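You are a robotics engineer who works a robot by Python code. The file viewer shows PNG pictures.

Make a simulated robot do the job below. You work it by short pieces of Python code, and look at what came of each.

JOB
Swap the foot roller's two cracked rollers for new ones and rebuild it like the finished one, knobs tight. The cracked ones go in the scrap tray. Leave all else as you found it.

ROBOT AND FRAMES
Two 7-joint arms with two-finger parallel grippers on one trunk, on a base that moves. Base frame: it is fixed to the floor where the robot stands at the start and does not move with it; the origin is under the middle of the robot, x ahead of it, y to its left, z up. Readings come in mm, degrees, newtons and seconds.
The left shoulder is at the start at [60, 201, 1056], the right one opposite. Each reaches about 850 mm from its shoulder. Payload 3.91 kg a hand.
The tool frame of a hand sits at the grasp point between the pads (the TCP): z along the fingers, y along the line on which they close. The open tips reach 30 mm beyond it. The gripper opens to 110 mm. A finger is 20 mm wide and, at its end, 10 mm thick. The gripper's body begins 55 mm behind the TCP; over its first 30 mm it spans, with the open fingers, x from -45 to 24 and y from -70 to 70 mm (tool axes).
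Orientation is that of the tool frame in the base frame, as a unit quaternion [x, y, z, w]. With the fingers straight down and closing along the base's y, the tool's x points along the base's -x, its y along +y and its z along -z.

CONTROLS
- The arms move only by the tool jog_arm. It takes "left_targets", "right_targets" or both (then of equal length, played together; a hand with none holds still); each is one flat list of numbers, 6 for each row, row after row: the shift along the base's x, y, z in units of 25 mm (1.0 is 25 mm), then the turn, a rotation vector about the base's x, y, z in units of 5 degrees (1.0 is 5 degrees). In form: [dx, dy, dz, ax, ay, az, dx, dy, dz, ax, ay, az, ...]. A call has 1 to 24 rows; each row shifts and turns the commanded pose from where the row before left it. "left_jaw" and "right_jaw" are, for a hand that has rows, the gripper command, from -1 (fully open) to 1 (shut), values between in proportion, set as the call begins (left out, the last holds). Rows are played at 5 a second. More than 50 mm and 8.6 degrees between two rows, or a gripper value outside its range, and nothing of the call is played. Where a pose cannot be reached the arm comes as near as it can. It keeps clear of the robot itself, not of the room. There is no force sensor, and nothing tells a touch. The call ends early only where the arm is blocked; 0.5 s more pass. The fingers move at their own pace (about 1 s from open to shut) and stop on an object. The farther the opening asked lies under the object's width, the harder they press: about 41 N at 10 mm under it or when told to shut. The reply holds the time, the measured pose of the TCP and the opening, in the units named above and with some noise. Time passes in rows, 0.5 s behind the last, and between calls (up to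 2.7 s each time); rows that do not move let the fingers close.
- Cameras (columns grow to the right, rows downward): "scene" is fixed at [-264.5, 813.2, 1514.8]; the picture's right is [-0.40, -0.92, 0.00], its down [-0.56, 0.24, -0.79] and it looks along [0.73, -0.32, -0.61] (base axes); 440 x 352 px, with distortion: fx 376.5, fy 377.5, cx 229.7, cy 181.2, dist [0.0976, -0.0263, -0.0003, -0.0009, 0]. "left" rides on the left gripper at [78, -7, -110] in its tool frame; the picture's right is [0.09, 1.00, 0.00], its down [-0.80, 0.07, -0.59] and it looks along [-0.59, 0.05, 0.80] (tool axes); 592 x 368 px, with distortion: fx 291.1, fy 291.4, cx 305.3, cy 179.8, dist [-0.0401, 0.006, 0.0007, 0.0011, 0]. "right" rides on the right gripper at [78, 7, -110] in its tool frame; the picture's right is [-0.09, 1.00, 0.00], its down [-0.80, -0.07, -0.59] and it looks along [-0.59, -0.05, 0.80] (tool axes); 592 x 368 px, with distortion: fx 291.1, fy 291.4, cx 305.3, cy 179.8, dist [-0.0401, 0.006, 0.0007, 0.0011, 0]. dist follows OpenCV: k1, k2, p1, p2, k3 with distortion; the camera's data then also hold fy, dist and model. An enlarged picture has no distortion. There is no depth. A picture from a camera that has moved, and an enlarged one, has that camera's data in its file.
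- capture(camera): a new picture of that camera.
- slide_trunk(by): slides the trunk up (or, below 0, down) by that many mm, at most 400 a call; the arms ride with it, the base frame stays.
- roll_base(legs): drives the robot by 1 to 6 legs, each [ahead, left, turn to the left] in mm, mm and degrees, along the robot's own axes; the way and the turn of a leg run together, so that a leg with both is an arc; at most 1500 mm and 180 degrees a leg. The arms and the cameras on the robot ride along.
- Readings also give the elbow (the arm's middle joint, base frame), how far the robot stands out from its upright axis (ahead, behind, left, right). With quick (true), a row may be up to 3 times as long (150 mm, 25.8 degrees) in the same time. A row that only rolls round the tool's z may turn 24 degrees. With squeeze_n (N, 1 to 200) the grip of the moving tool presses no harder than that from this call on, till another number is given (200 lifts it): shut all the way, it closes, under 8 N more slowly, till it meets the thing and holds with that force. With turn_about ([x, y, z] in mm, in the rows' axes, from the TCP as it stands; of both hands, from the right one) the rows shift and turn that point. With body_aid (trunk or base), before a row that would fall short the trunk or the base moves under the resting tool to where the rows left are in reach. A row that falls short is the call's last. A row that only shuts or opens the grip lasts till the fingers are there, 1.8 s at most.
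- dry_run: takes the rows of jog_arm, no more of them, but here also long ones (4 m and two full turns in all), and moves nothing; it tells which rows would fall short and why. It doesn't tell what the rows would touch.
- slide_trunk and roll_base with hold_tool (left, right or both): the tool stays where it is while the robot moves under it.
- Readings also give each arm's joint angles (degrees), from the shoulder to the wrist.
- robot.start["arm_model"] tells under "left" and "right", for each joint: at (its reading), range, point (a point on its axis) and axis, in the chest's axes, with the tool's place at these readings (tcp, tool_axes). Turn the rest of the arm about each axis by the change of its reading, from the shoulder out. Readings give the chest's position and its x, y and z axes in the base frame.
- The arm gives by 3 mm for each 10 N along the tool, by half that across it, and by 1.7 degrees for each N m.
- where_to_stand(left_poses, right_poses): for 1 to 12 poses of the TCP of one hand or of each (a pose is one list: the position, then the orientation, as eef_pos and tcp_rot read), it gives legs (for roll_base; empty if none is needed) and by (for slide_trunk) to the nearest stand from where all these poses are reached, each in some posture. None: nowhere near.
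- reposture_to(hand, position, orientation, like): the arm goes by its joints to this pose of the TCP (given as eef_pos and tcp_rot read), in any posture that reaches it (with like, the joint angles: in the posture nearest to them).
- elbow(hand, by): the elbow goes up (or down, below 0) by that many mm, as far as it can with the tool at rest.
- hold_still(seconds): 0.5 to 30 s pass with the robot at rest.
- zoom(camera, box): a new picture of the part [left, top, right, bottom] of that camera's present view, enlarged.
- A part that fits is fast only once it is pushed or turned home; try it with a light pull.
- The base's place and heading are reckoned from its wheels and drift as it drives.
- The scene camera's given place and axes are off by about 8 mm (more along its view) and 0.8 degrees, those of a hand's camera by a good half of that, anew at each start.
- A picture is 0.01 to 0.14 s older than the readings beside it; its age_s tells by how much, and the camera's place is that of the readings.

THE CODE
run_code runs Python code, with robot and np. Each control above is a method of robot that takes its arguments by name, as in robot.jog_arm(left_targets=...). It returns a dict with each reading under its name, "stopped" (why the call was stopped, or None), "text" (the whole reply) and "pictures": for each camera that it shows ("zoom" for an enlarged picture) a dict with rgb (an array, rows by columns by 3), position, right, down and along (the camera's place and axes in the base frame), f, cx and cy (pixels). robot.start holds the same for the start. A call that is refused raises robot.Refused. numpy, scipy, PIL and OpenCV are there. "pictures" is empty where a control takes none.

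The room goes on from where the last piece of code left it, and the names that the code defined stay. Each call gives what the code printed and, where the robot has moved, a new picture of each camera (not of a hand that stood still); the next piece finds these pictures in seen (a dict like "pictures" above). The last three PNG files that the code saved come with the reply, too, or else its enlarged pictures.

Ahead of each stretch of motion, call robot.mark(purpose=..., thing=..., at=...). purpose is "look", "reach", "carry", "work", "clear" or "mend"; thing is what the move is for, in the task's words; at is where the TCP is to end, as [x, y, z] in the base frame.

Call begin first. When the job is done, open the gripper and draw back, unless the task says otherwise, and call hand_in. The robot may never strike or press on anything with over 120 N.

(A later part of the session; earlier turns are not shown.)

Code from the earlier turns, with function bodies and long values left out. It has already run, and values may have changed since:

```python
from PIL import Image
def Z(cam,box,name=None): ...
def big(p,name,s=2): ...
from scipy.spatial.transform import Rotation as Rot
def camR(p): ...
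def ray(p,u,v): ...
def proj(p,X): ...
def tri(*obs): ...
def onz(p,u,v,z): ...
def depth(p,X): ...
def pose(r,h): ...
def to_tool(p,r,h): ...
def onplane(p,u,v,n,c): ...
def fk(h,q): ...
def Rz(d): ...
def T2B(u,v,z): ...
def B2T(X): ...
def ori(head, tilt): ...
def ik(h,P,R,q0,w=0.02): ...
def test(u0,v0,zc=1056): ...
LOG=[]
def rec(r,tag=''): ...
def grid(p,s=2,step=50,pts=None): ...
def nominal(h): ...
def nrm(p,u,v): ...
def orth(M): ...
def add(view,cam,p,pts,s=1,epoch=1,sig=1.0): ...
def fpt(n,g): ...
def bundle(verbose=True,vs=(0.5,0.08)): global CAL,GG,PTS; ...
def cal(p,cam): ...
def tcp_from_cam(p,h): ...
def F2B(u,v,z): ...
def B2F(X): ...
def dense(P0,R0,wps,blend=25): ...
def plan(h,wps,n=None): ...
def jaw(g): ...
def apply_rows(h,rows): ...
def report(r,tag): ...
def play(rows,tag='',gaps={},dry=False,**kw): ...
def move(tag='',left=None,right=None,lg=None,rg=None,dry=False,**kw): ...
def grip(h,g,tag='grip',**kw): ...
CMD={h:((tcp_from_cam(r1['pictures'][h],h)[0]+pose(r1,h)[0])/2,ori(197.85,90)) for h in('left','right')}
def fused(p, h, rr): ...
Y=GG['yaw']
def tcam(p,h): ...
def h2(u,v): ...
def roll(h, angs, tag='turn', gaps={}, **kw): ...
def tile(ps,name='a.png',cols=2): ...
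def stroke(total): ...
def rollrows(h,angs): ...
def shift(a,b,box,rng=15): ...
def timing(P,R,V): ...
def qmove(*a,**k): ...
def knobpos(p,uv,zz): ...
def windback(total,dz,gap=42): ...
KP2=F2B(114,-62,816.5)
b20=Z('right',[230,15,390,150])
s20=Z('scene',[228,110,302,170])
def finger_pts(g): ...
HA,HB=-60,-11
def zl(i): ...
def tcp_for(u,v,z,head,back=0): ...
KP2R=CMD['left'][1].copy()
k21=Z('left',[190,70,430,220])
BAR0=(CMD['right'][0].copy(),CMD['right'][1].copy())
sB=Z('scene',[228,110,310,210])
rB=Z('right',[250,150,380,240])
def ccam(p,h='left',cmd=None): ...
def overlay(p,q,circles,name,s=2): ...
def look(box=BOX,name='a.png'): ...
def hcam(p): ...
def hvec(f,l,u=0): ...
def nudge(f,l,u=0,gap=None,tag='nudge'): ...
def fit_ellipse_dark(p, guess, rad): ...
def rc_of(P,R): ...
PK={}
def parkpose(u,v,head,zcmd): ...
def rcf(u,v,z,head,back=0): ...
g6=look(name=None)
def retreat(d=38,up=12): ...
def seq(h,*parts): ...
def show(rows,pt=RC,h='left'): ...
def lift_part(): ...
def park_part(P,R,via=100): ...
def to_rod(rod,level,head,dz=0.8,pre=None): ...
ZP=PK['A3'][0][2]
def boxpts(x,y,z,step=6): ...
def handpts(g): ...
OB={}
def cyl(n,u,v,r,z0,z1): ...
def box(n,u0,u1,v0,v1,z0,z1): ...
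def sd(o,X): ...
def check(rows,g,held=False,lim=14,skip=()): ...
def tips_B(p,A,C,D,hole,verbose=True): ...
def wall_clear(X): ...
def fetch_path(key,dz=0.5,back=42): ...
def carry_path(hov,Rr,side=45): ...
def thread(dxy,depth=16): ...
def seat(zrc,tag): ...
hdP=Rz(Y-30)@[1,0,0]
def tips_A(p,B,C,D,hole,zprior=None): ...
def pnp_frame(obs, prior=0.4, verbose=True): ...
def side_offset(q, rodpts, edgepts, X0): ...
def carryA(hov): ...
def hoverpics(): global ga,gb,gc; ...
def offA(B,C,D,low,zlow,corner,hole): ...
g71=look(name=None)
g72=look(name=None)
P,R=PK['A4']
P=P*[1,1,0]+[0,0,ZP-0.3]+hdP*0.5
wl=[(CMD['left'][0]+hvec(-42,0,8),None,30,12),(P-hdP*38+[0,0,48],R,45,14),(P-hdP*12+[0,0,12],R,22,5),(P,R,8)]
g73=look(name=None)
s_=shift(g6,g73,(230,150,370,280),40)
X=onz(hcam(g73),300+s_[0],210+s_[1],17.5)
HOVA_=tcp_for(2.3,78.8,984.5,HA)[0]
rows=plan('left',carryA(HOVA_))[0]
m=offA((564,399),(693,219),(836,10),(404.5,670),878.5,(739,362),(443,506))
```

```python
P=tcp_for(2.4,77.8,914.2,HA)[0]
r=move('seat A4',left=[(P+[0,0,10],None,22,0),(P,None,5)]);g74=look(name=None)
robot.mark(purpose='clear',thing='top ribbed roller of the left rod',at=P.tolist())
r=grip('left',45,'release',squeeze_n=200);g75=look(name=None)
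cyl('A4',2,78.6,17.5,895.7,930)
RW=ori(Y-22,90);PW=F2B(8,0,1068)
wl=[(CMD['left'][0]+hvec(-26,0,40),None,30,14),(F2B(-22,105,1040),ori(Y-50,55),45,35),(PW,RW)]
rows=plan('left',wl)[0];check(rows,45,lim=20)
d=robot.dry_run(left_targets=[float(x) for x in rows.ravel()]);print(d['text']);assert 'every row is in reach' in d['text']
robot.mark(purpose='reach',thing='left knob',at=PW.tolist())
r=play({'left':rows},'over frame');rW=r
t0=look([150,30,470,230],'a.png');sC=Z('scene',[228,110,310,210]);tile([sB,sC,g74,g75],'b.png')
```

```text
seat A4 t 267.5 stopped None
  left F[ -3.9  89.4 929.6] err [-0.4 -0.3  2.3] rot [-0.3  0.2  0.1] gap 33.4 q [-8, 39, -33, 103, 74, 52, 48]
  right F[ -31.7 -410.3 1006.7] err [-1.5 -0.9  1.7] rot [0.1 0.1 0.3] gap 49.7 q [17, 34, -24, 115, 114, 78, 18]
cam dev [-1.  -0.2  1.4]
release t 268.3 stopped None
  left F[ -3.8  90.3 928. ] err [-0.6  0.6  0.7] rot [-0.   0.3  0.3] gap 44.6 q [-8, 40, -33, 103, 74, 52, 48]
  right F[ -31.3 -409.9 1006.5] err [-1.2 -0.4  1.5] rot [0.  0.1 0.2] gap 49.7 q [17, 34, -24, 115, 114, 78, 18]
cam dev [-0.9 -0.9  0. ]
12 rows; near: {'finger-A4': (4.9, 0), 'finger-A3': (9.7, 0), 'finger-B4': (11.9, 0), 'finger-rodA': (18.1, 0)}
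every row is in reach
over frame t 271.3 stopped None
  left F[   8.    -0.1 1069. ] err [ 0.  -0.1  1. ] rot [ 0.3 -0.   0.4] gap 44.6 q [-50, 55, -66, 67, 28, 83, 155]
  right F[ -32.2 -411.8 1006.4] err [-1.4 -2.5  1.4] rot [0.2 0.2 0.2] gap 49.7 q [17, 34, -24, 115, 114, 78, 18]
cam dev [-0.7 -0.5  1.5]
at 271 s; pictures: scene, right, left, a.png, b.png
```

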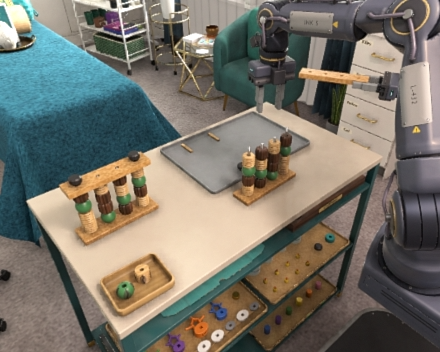

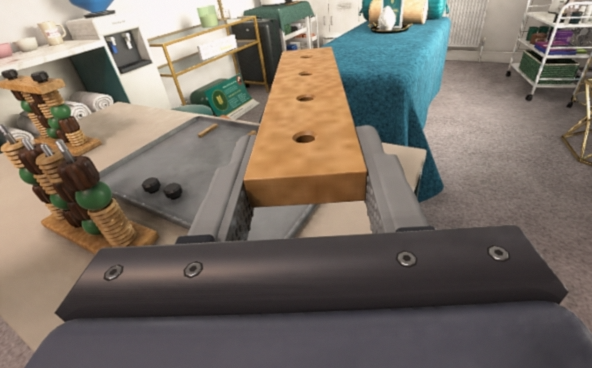

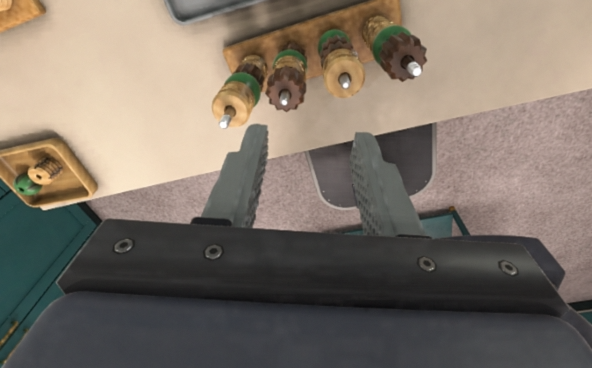

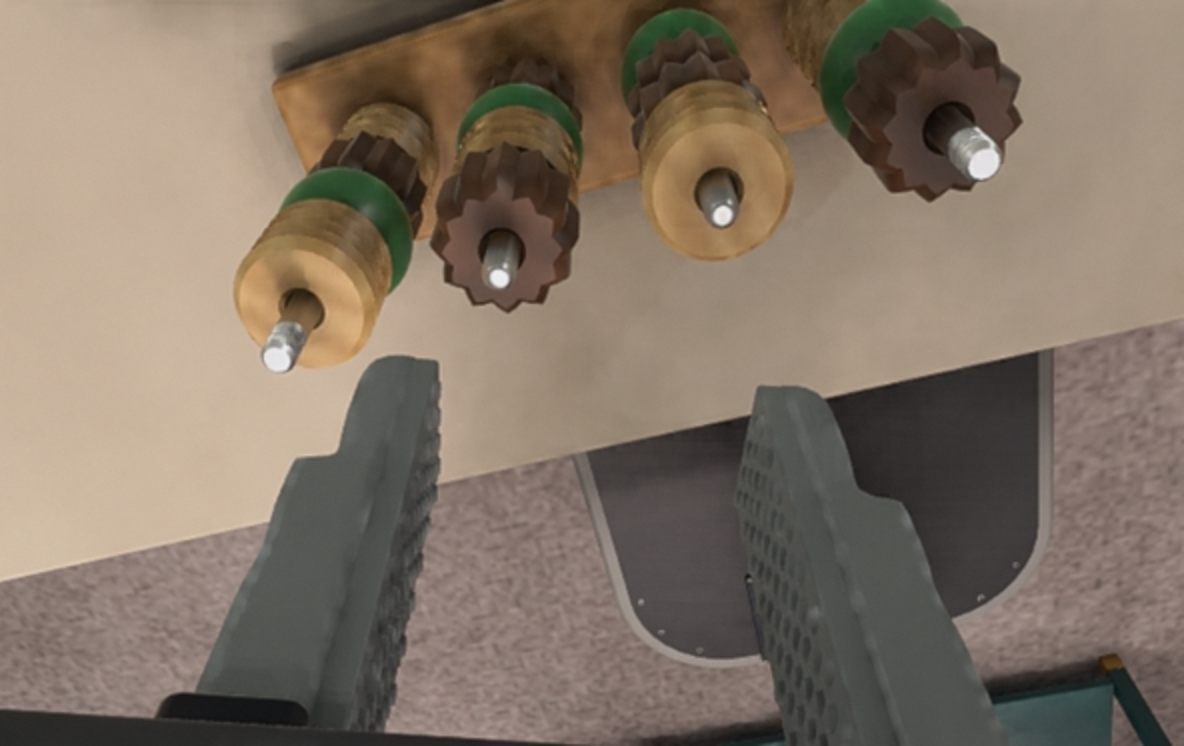

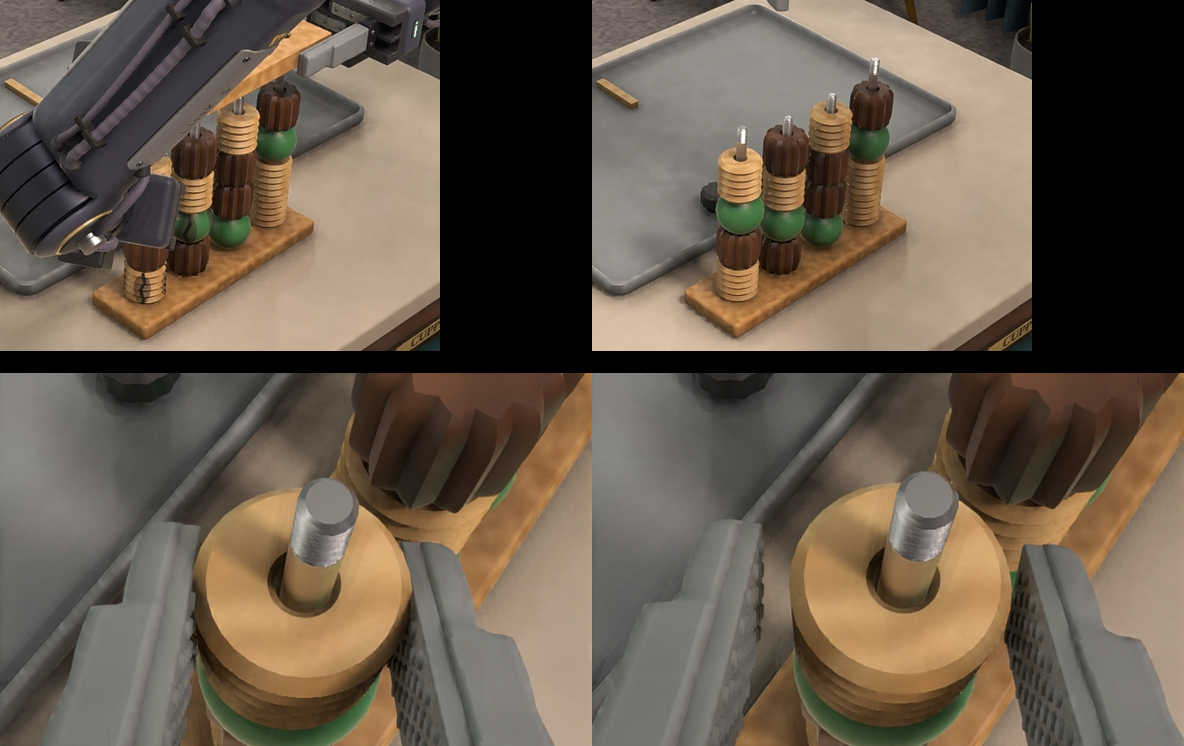

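```python
print('left corner',shift(sB,sC,(90,305,175,342),6),'right corner',shift(sB,sC,(290,205,322,245),6),'D',shift(sB,sC,(252,120,300,200),6),'tray',shift(sB,sC,(330,95,372,135),6), 1000/sB['f'])
q=ccam(t0);TA=onz(q,*h2(277,357),959.3);TD=onz(q,*h2(984,164),959.3);TB=onz(q,*h2(499,277),945);TC=onz(q,*h2(722,215),945)
print(B2F(TA),B2F(TB),B2F(TC),B2F(TD),np.linalg.norm(TA-TD))
HB0=BAR0[0]+[0,0,37]
wr=[(F2B(0,-190,1000),ori(Y+82,0),45,40),(HB0+[0,0,18],BAR0[1],30,10),(HB0,BAR0[1],7)]
rows=plan('right',wr)[0];show(rows,[-4,0,205],'right')
d=robot.dry_run(right_targets=[float(x) for x in rows.ravel()]);print(d['text'])
```

```text
left corner [-0.03 -1.85  0.97] right corner [ 0.89 -0.68  0.99] D [ 0.84 -1.01  0.92] tray [ 0.19 -0.02  0.98] 0.75295534974776
[  1.92  76.28 959.3 ] [ -0.26  24.61 945.  ] [ -1.42 -27.41 945.  ] [ -1.81 -79.67 959.3 ] 156.00370772713336
[[152, -308, 1003], [146, -272, 1002], [134, -222, 1002], [119, -172, 1001], [102, -126, 1000], [83, -82, 1000], [62, -41, 999], [39, -5, 998], [24, 24, 996], [17, 53, 994], [9, 82, 991], [2, 105, 988], [1, 111, 983], [1, 111, 976], [1, 111, 970]]
every row is in reach
at 271 s; pictures: scene
```

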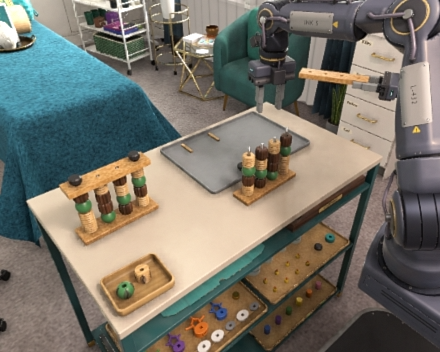

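```python
HB0=BAR0[0]+[0,0,37]+Rz(Y)@[0.1,-1.2,0];RB1=Rz(-0.45)@BAR0[1]
wr=[(F2B(0,-190,1000),ori(Y+82,0),45,40),(HB0+[0,0,18],RB1,30,10),(HB0,RB1,7)]
robot.mark(purpose='carry',thing='top bar',at=BAR0[0].tolist())
r=move('bar hover',right=wr)
t1=look([150,30,470,230],'a.png');sD=Z('scene',[230,112,304,171]);big(sD,'b.png');rC=Z('right',[250,150,380,240]);tile([rB,rC],'c.png')
print(shift(t0,t1,(20,150,120,330),10),shift(t0,t1,(420,150,560,330),10))
```

```text
bar hover t 274.6 stopped None
  left F[   7.5   -0.1 1069.6] err [-0.5 -0.3  1.6] rot [ 0.2 -0.   0.2] gap 44.6 q [-50, 54, -66, 67, 28, 83, 155]
  right F[  1.3 -96.2 971.6] err [-0.5 -0.9  0.1] rot [ 0.1  0.2 -0.2] gap 49.7 q [-4, 62, -12, 80, 82, 85, 39]
cam dev [-0.2  1.5  1. ]
[-10.     3.99   0.76] [0.01 0.36 0.9 ]
at 275 s; pictures: scene, right, a.png, b.png, c.png
```

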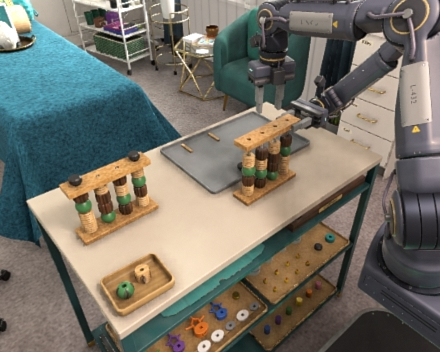

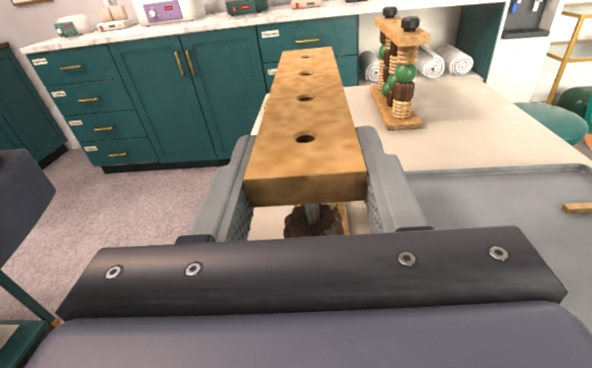

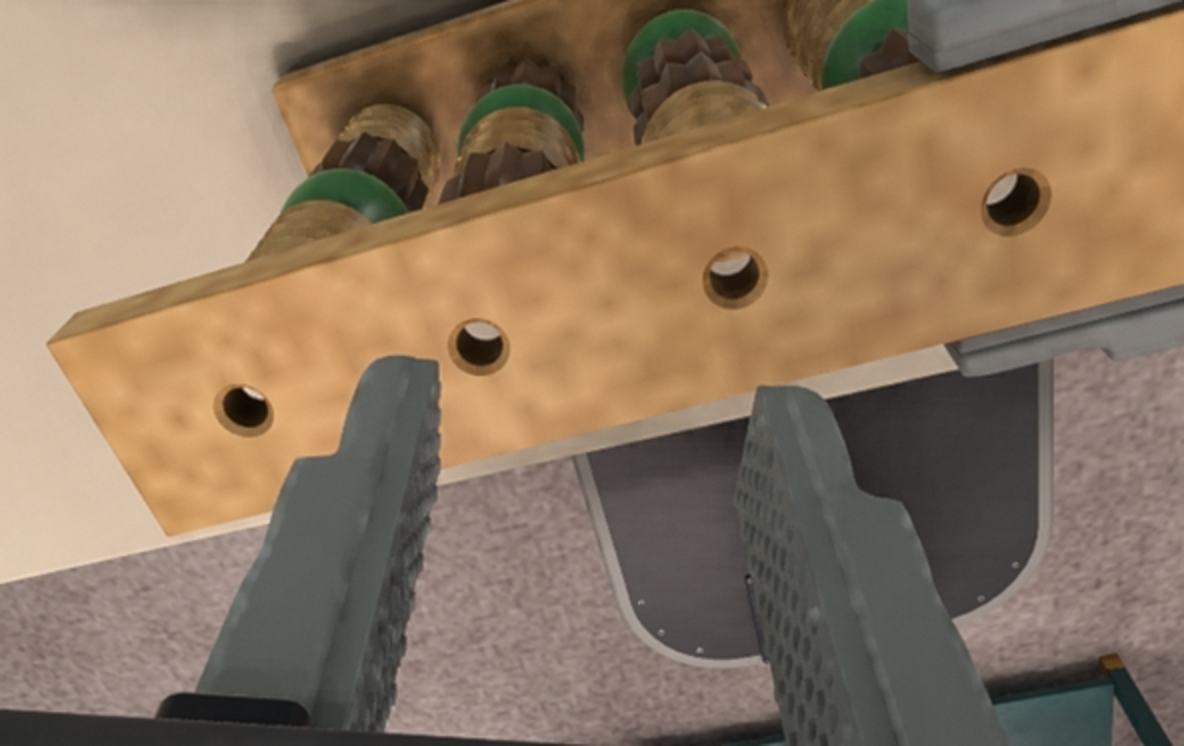

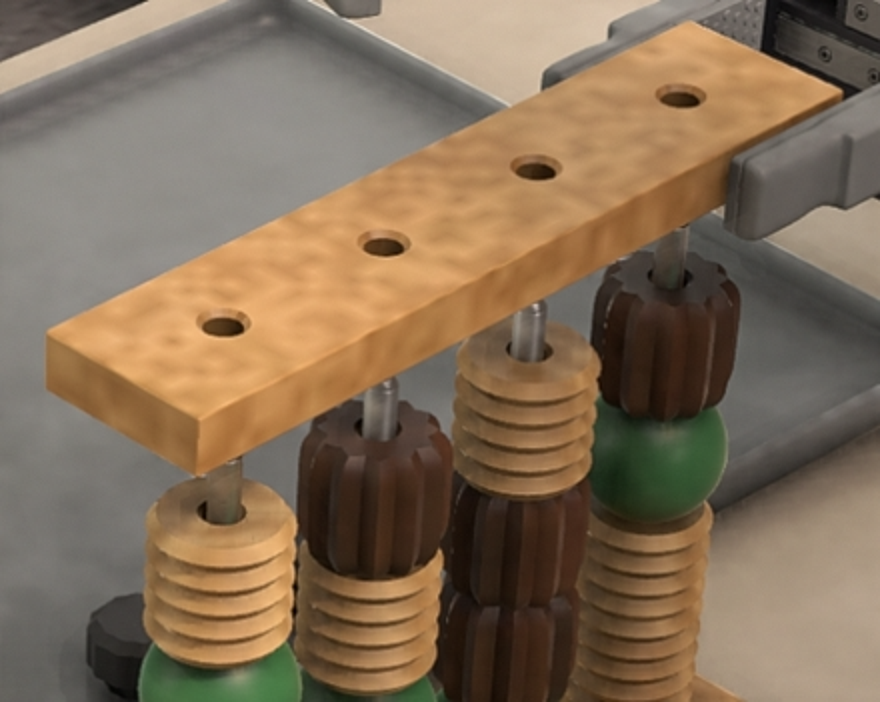

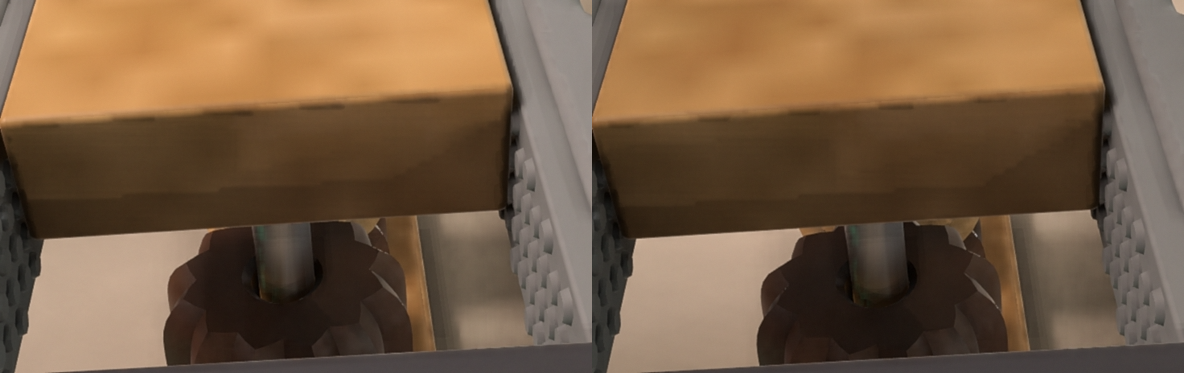

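```python
q=ccam(t1)
uv=[(244,410),(479,347),(735,277),(1015,201)]
for zz in (981,982.5,984):
    Hs=[onz(q,*h2(u,v-0.7),zz) for u,v in uv];print(zz,np.linalg.norm(Hs[0]-Hs[3]).round(2),[(B2F(T)-B2F(H))[:2].round(2).tolist() for T,H in zip((TA,TB,TC,TD),Hs)])
qs=cal(sD,'scene')
for n,a,b in(('A',(223,322),(225,500)),('D',(680,96),(669,270))):
    o,d=ray(qs,*h2(*a));o2,d2=ray(qs,*h2(*b));nn=np.array([d2[1],-d2[0]])/np.linalg.norm(d2[:2]);X=onz(qs,*h2(*a),982.5)
    print(n,'hole right of rod by',(X-o2)[:2]@nn,'dir in F',(Rz(-Y)@[*nn,0])[:2])
```

```text
981 157.65 [[0.87, -2.5], [-0.19, -1.71], [-0.5, -1.14], [0.07, -0.83]]
982.5 156.45 [[0.26, -1.74], [-0.82, -1.34], [-1.13, -1.17], [-0.57, -1.27]]
984 155.25 [[-0.36, -0.97], [-1.44, -0.98], [-1.76, -1.21], [-1.21, -1.71]]
A hole right of rod by -1.8575697074973732 dir in F [-0.72 -0.69]
D hole right of rod by -1.7104070020188387 dir in F [-0.8 -0.6]
at 275 s; pictures: none, as the robot has not moved
```

```python
C0=CMD['right'][0].copy();dd=Rz(Y)@[-0.8,-1.6,0];RB2=Rz(-0.15)@CMD['right'][1]
r=move('bar on',right=[(C0+dd+[0,0,-3],RB2,4,0),(C0+dd+[0,0,-17],RB2,4)])
t2=look([150,30,470,230],'a.png');sE=Z('scene',[230,112,304,171]);big(sE,'b.png')
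```

```text
bar on t 275.8 stopped None
  left F[   7.5   -0.1 1069.7] err [-0.5 -0.3  1.7] rot [ 0.2 -0.   0.2] gap 44.6 q [-50, 54, -66, 67, 28, 83, 155]
  right F[  0.  -98.9 954.7] err [-0.6 -2.   0.2] rot [ 0.1  0.2 -0.1] gap 49.7 q [-3, 64, -12, 79, 82, 85, 37]
cam dev [-0.3  1.6  1.1]
at 276 s; pictures: scene, right, a.png, b.png
```

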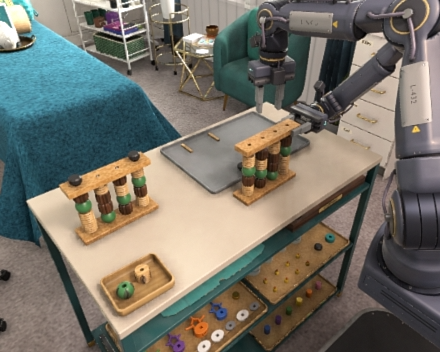

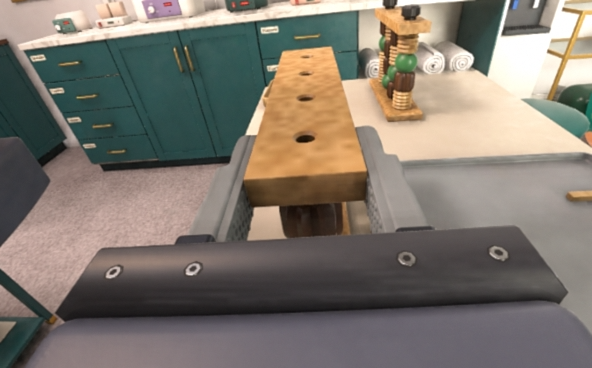

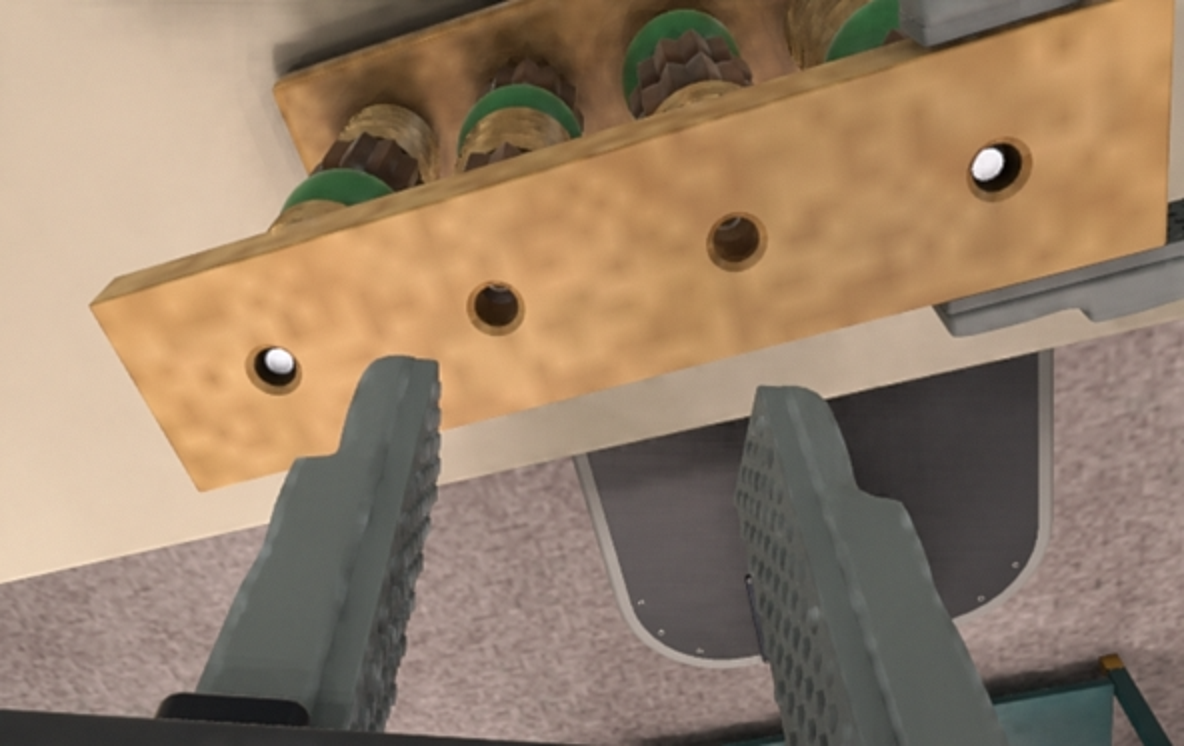

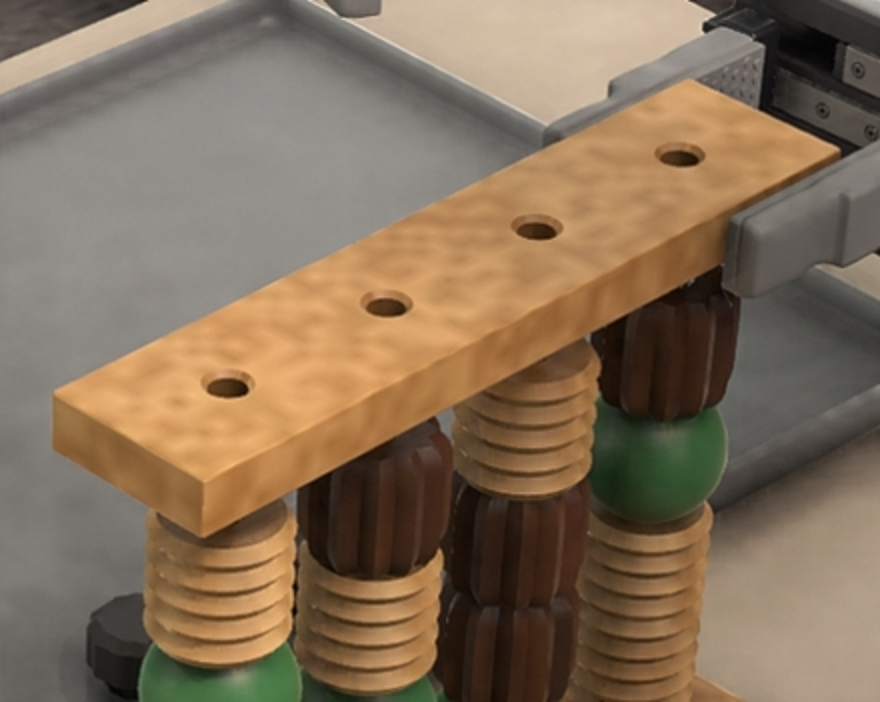

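```python
C0=CMD['right'][0].copy();P=C0*[1,1,0]+[0,0,BAR0[0][2]]+Rz(Y)@[0,0.3,0];RB3=Rz(-0.15)@CMD['right'][1]
r=move('bar down',right=[(P,RB3,4)])
t3=look([150,30,470,230],'a.png');sF=Z('scene',[228,110,302,170]);b21=Z('right',[230,15,390,150]);tile([s20,sF,b20,b21],'b.png')
```

```text
bar down t 277.2 stopped None
  left F[   7.4   -0.  1069.8] err [-0.6 -0.3  1.8] rot [ 0.2 -0.   0.2] gap 44.6 q [-50, 54, -66, 67, 28, 83, 155]
  right F[  0.4 -98.  936.2] err [-0.3 -1.4  1.7] rot [0.3 0.2 0.1] gap 49.7 q [-2, 66, -12, 78, 82, 85, 36]
cam dev [-0.4  1.5  1.2]
at 277 s; pictures: scene, right, a.png, b.png
```

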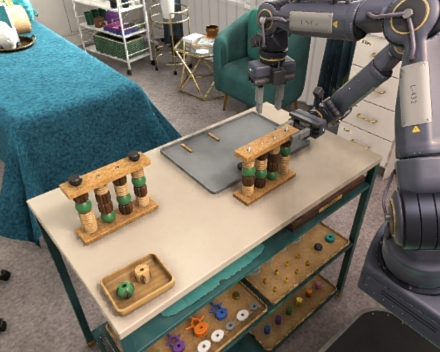

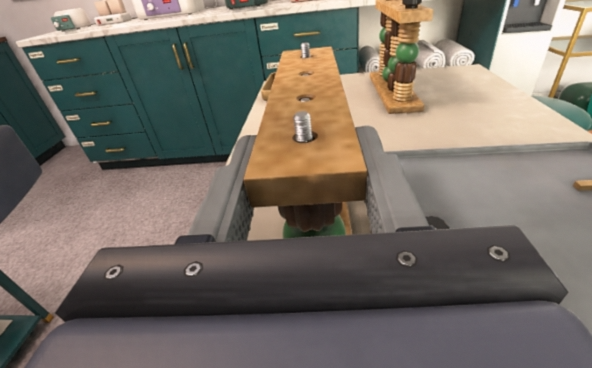

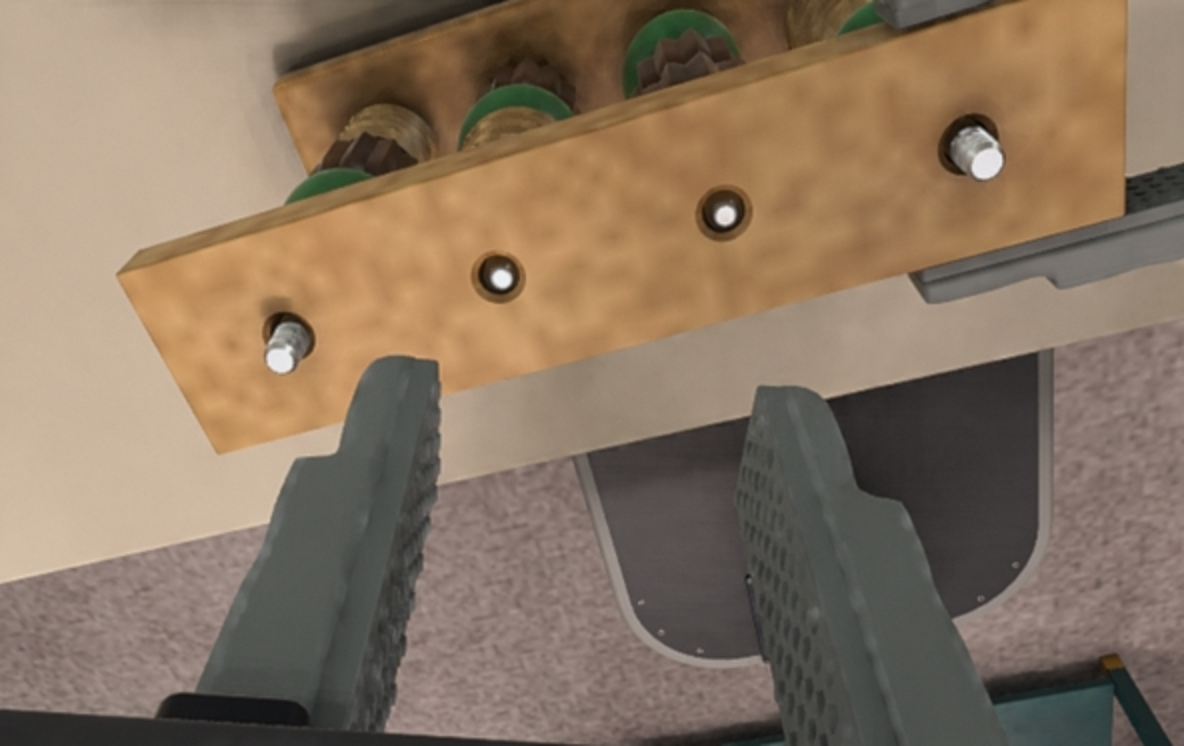

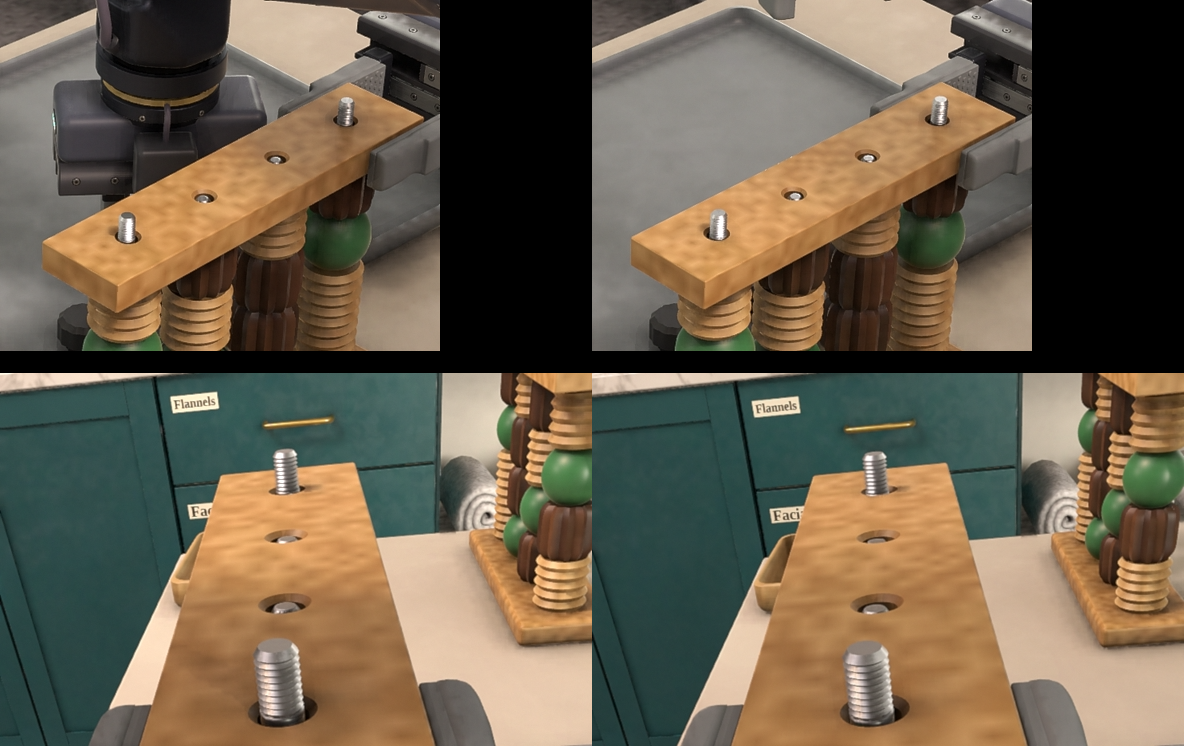

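```python
def forearm_clear(rr,q=None):
    ca=np.array(rr['chest axes']).T;pts=fk('left',q if q is not None else rr['left_joint angles'])[2]@ca.T+rr['chest position']
    e,w=B2F(pts[3]),B2F(pts[5]);S_=e+np.linspace(0,1,60)[:,None]*(w-e)
    return e.round(),w.round(),round(sd(('b',-25,25,-110,110,779,968),S_),1)
for tag,rr,_ in [l for l in LOG if len(l)==3 and l[0] in('knob A to tray','knob D to tray')]: print(tag,forearm_clear(rr))
wl=[(F2B(100,-55,1010),KP2R,45,25),(KP2+[0,0,40],KP2R,45,0),(KP2+[0,0,0.5],KP2R,14)]
rows=plan('left',wl)[0];show(rows,[0,0,30])
print(robot.dry_run(left_targets=[float(x) for x in rows.ravel()])['text'])
print(knobpos(k21,(298,226),15.5))
```

```text
knob A to tray (array([-173.,   -0., 1155.]), array([ 111.,   -8., 1027.]), np.float64(88.8))
knob D to tray (array([-183.,  -41., 1120.]), array([ 113.,  -64., 1025.]), np.float64(81.1))
[[16, -5, 1034], [38, -18, 1020], [71, -38, 1000], [98, -54, 971], [104, -57, 928], [108, -59, 885], [111, -61, 847], [113, -62, 827], [113, -62, 813], [113, -62, 800], [113, -62, 789]]
every row is in reach
[-1.18  0.38 15.5 ]
at 277 s; pictures: scene
```

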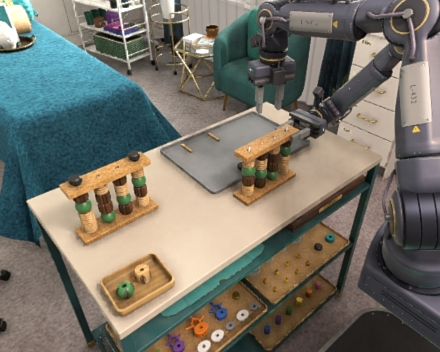

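```python
wl=[(F2B(112,-60,1015),KP2R,45,35),(KP2+[0,0,35],KP2R,45,0),(KP2,KP2R,12)]
ax=Rz(Y)@[1,0,0]
wr=[(CMD['right'][0]+[0,0,-0.4],Rot.from_rotvec(ax*np.radians(-0.2)).as_matrix()@CMD['right'][1],1)]
robot.mark(purpose='reach',thing='right knob',at=KP2.tolist())
r=move('to knob D in tray',left=wl,right=wr)
print(forearm_clear(r))
KB=[225,90,385,200]
k22=look(KB,'a.png');b22=Z('right',[230,15,390,150]);tile([b20,b22],'b.png')
```

```text
to knob D in tray t 280.0 stopped None
  left F[111.7 -60.8 817.3] err [-2.5  0.3  0.8] rot [ 0.1 -0.1  0.3] gap 44.6 q [-28, 86, -52, 39, 35, 70, 146]
  right F[  0.1 -98.1 936.2] err [-0.6 -1.6  2.1] rot [ 0.7 -0.1 -0.1] gap 49.7 q [-2, 66, -12, 78, 82, 85, 35]
(array([-182.,  -33., 1129.]), array([ 110.,  -62., 1024.]), np.float64(81.2))
cam dev [-2.9  0.1  2.3]
at 280 s; pictures: scene, right, left, a.png, b.png
```

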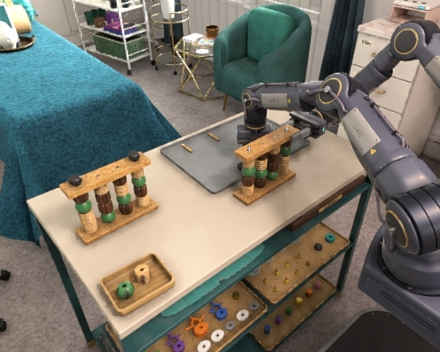

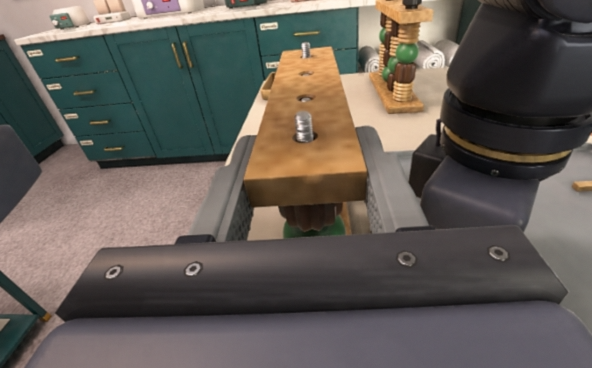

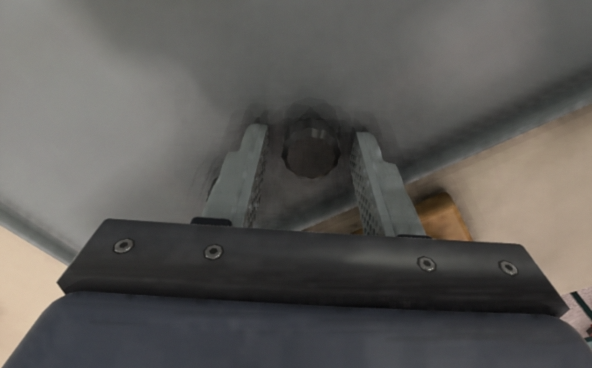

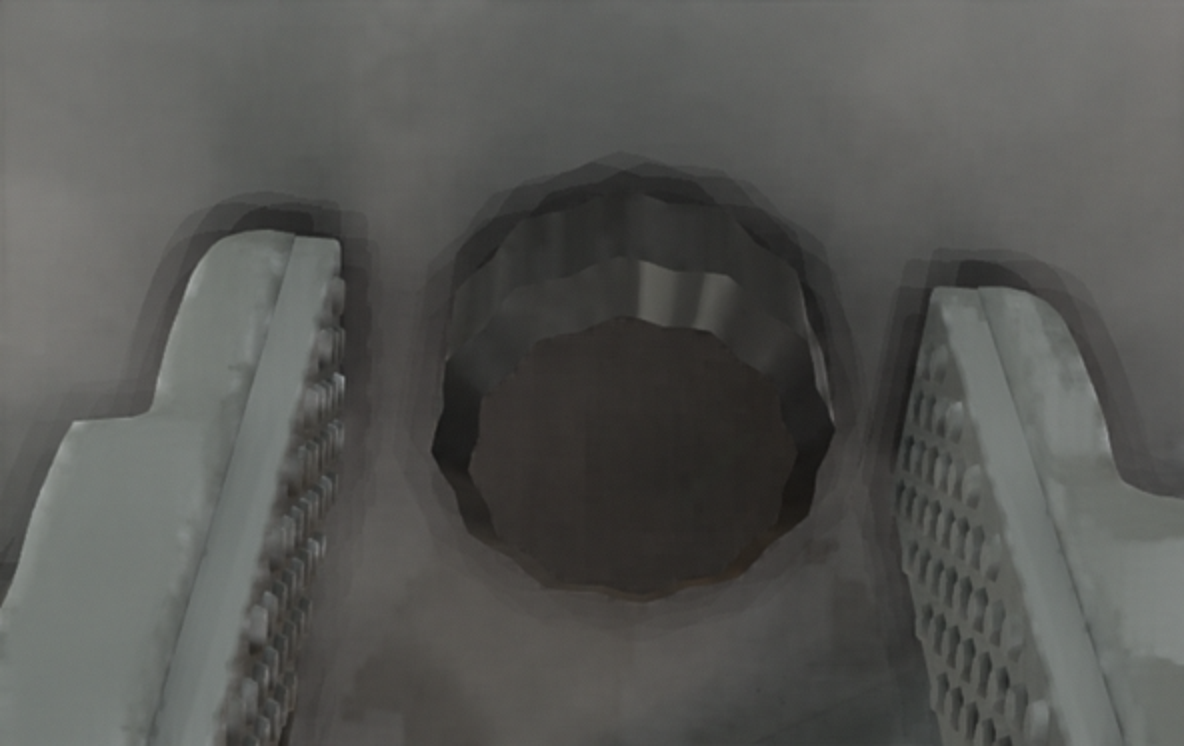

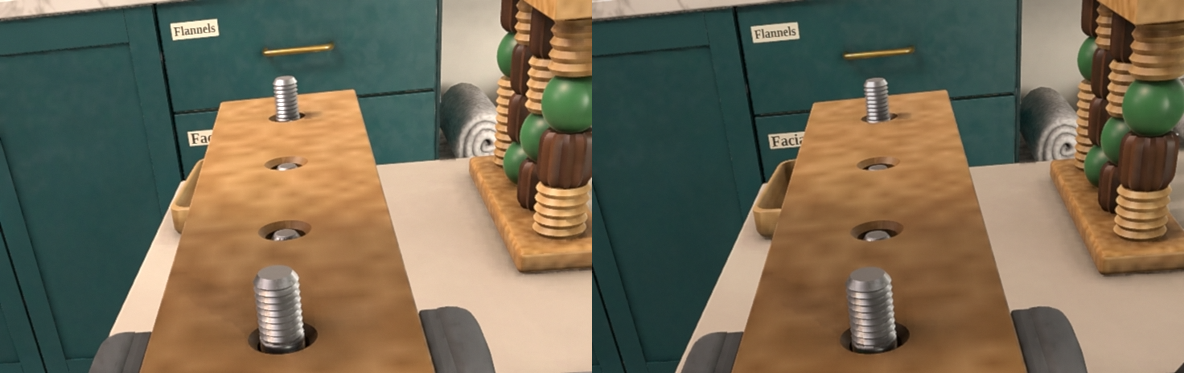

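```python
def knob_pose(p,l,rr):
    # top face from two opposite corners (diameter 23.8)
    q=tcam(p,'left');zz=15;
    for i in range(4):
        a,b=onplane(q,*l,[0,0,1],zz),onplane(q,*rr,[0,0,1],zz);zz=(zz+110)*23.8/np.linalg.norm(a-b)-110
    return (a+b)/2
print(knob_pose(k22,h2(470,467),h2(798,446)),knobpos(k22,h2(633,453),14.5),knobpos(k22,h2(633,453),15.5))
```

```text
[ 2.51  0.1  13.  ] [ 1.88  0.15 14.5 ] [ 1.26  0.21 15.5 ]
at 280 s; pictures: none, as the robot has not moved
```

```python
def tnudge(x,y,z=0): return play({'left':np.array([np.r_[CMD['left'][1]@[x,y,z]/25,0,0,0]])},'nudge')
r=tnudge(1.8,0.1)
r=grip('left',0);k23=look(KB,None)
RD=ori(Y-25,90);HD=F2B(2.0,-79.0,998.5)
wl=[(CMD['left'][0]*[1,1,0]+[0,0,1022],None,45,30),(HD+[0,0,20],RD,40,10),(HD,RD,7)]
rows=plan('left',wl)[0];show(rows,[0,0,34])
d=robot.dry_run(left_targets=[float(x) for x in rows.ravel()]);print(d['text']);assert 'every row is in reach' in d['text']
robot.mark(purpose='carry',thing='right knob',at=F2B(2,-79,985).tolist())
r=play({'left':rows},'hover D')
k24=look([140,60,420,235],'a.png');b24=Z('right',[250,30,370,150]);s24=Z('scene',[268,108,312,143]);tile([b24,s24],'b.png')
im=Image.open('b.png');im.resize((im.width*3//2,im.height*3//2),Image.BICUBIC).save('b.png')
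```

```text
nudge t 280.5 stopped None
  left F[113.2 -64.9 818.4] err [-1.4 -2.3  1.9] rot [ 0.2 -0.3  0.3] gap 44.6 q [-28, 86, -52, 38, 35, 70, 146]
  right F[  0.1 -98.1 936.2] err [-0.6 -1.6  2.1] rot [ 0.5 -0.1 -0.1] gap 49.7 q [-2, 66, -12, 78, 82, 85, 35]
grip t 281.5 stopped None
  left F[113.3 -65.  818. ] err [-1.3 -2.4  1.5] rot [ 0.2 -0.2  0.3] gap 28.7 q [-27, 87, -52, 38, 35, 71, 147]
  right F[  0.  -98.2 936.2] err [-0.6 -1.7  2.1] rot [ 0.5  0.  -0.1] gap 49.7 q [-2, 66, -12, 78, 82, 85, 35]
cam dev [-1.2 -0.5  0.5]
[[114, -63, 797], [114, -63, 826], [114, -63, 868], [114, -63, 911], [114, -63, 955], [96, -65, 988], [58, -71, 988], [23, -75, 987], [5, -78, 986], [1, -79, 980], [1, -79, 973], [1, -79, 967]]
every row is in reach
hover D t 284.3 stopped None
  left F[  0.5 -78.  998.6] err [-1.7  0.5  0.1] rot [ 0.2 -0.2  0.3] gap 28.7 q [-54, 63, -61, 70, 33, 75, 158]
  right F[  0.  -98.2 936.2] err [-0.6 -1.7  2.1] rot [ 0.6 -0.1  0.1] gap 49.7 q [-2, 66, -12, 78, 82, 85, 35]
cam dev [-1.   0.6  0.1]
at 284 s; pictures: scene, left, a.png, b.png
```

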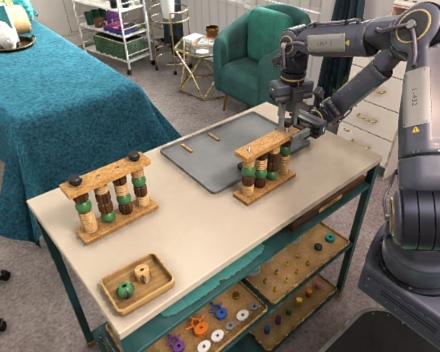

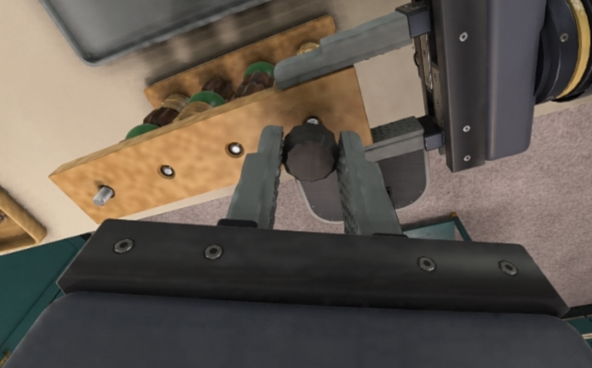

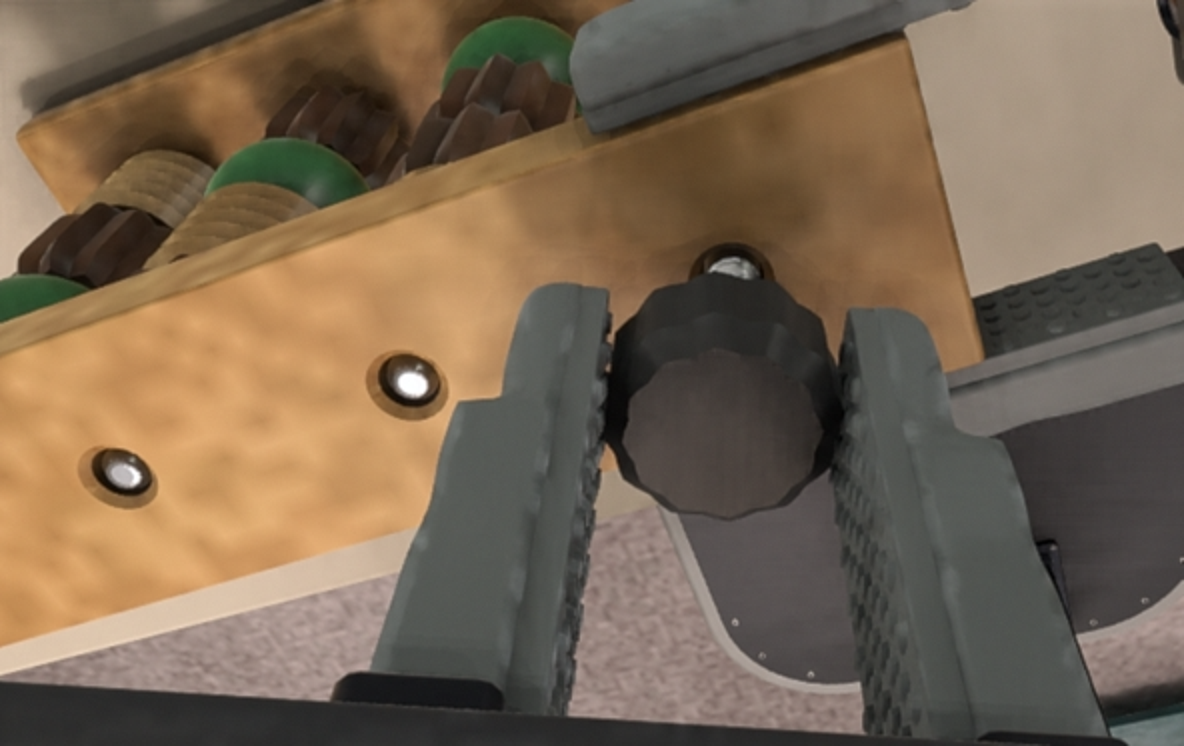

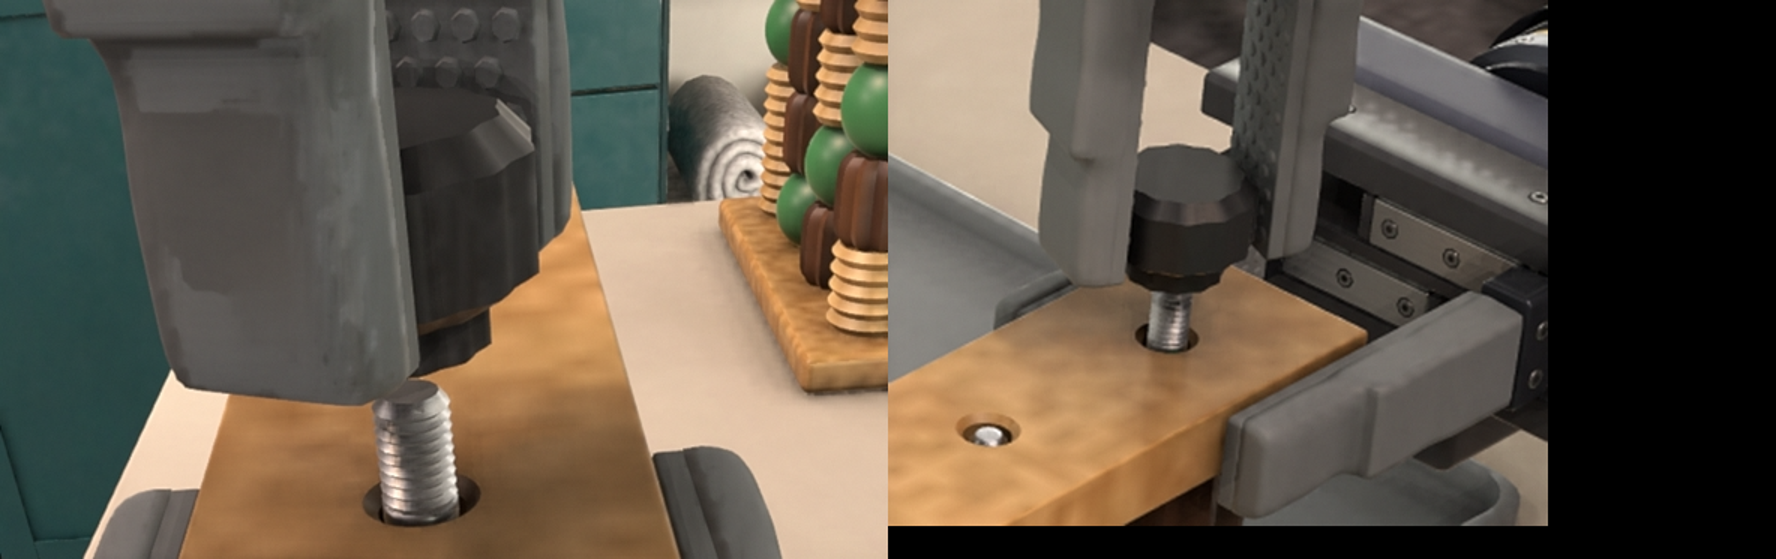

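```python
def tool2F(v): return (Rz(-Y)@CMD['left'][1]@np.array(v))[:2]
q=tcam(k24,'left');zz=53
for i in range(4):
    b_,c_=onplane(q,*h2(123,474),[0,0,1],zz),onplane(q,*h2(410,384),[0,0,1],zz);zz=(zz+110)*52.0/np.linalg.norm(b_-c_)-110
D_=2*c_-b_;K=knob_pose(k24,h2(622,440),h2(828,425));print('rod',D_,'knob',K,'move F',tool2F(D_-K))
for zz in(53.5,):
    b_,c_=onplane(q,*h2(123,474),[0,0,1],zz),onplane(q,*h2(410,384),[0,0,1],zz);D_=c_+(c_-b_)/np.linalg.norm(c_-b_)*52;K=knobpos(k24,h2(725,432),14.3);print(D_,K,tool2F(D_-K))
def h15(u,v): return ((u+.5)/1.5-.5,(v+.5)/1.5-.5)
def side2(q,rodpts,edgepts,X0):
    out=[]
    for uv in rodpts+edgepts:
        o,d=ray(q,*uv);n=np.array([d[1],-d[0]])/np.linalg.norm(d[:2]);out.append(float((o-X0)[:2]@n))
    out=np.array(out)-np.mean(out[:len(rodpts)])
    print('offsets',out.round(2),'dir F',(Rz(-Y)@[*n,0])[:2])
XD=F2B(0,-79.5,959)
side2(cal(b24,'right'),[h15(374,420),h15(451,420),h15(383,510),h15(459,510)],[h15(491,325),h15(539,265)],XD)
side2(cal(s24,'scene'),[h15(1171-888,300),h15(1168-888,345)],[h15(1186-888,173),h15(1220-888,278),h15(1254-888,225)],XD)
```

```text
rod [ 0.45  1.42 52.76] knob [ 2.54 -0.09  9.55] move F [-2.53 -0.48]
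[ 0.    1.24 53.5 ] [-0.43  0.28 14.3 ] [-0.01 -1.05]
offsets [-3.87  3.92 -4.04  3.99  8.54 13.39] dir F [ 1.   -0.06]
offsets [-0.16  0.16  0.18  8.83 14.21] dir F [-0.81 -0.59]
at 284 s; pictures: none, as the robot has not moved
```

```python
C0=CMD['left'][0].copy();dd=Rz(Y)@[0.6,-1.3,0]
r=move('knob on D',left=[(C0+dd+[0,0,-2],None,3,0),(C0+dd+[0,0,-13.5],None,4)])
def kpics(bbox=[250,30,370,150],sbox=[268,108,312,143]):
    k=look([140,60,420,235],None);b=Z('right',bbox);s=Z('scene',sbox);return k,b,s
k25,b25,s25=kpics();tile([k25,b25,s25,b24]);print(B2F(CMD['left'][0]))
```

```text
knob on D t 285.4 stopped None
  left F[  0.4 -81.  987.9] err [-1.8 -1.4  2.9] rot [ 0.3 -0.2  0.3] gap 28.7 q [-53, 64, -61, 70, 33, 74, 158]
  right F[ -0.  -98.3 936.2] err [-0.6 -1.8  2.1] rot [ 0.6 -0.   0. ] gap 49.7 q [-2, 66, -12, 78, 82, 85, 35]
cam dev [-1.5 -0.6  2.6]
[  2.6 -80.3 985. ]
at 285 s; pictures: scene, left, a.png
```

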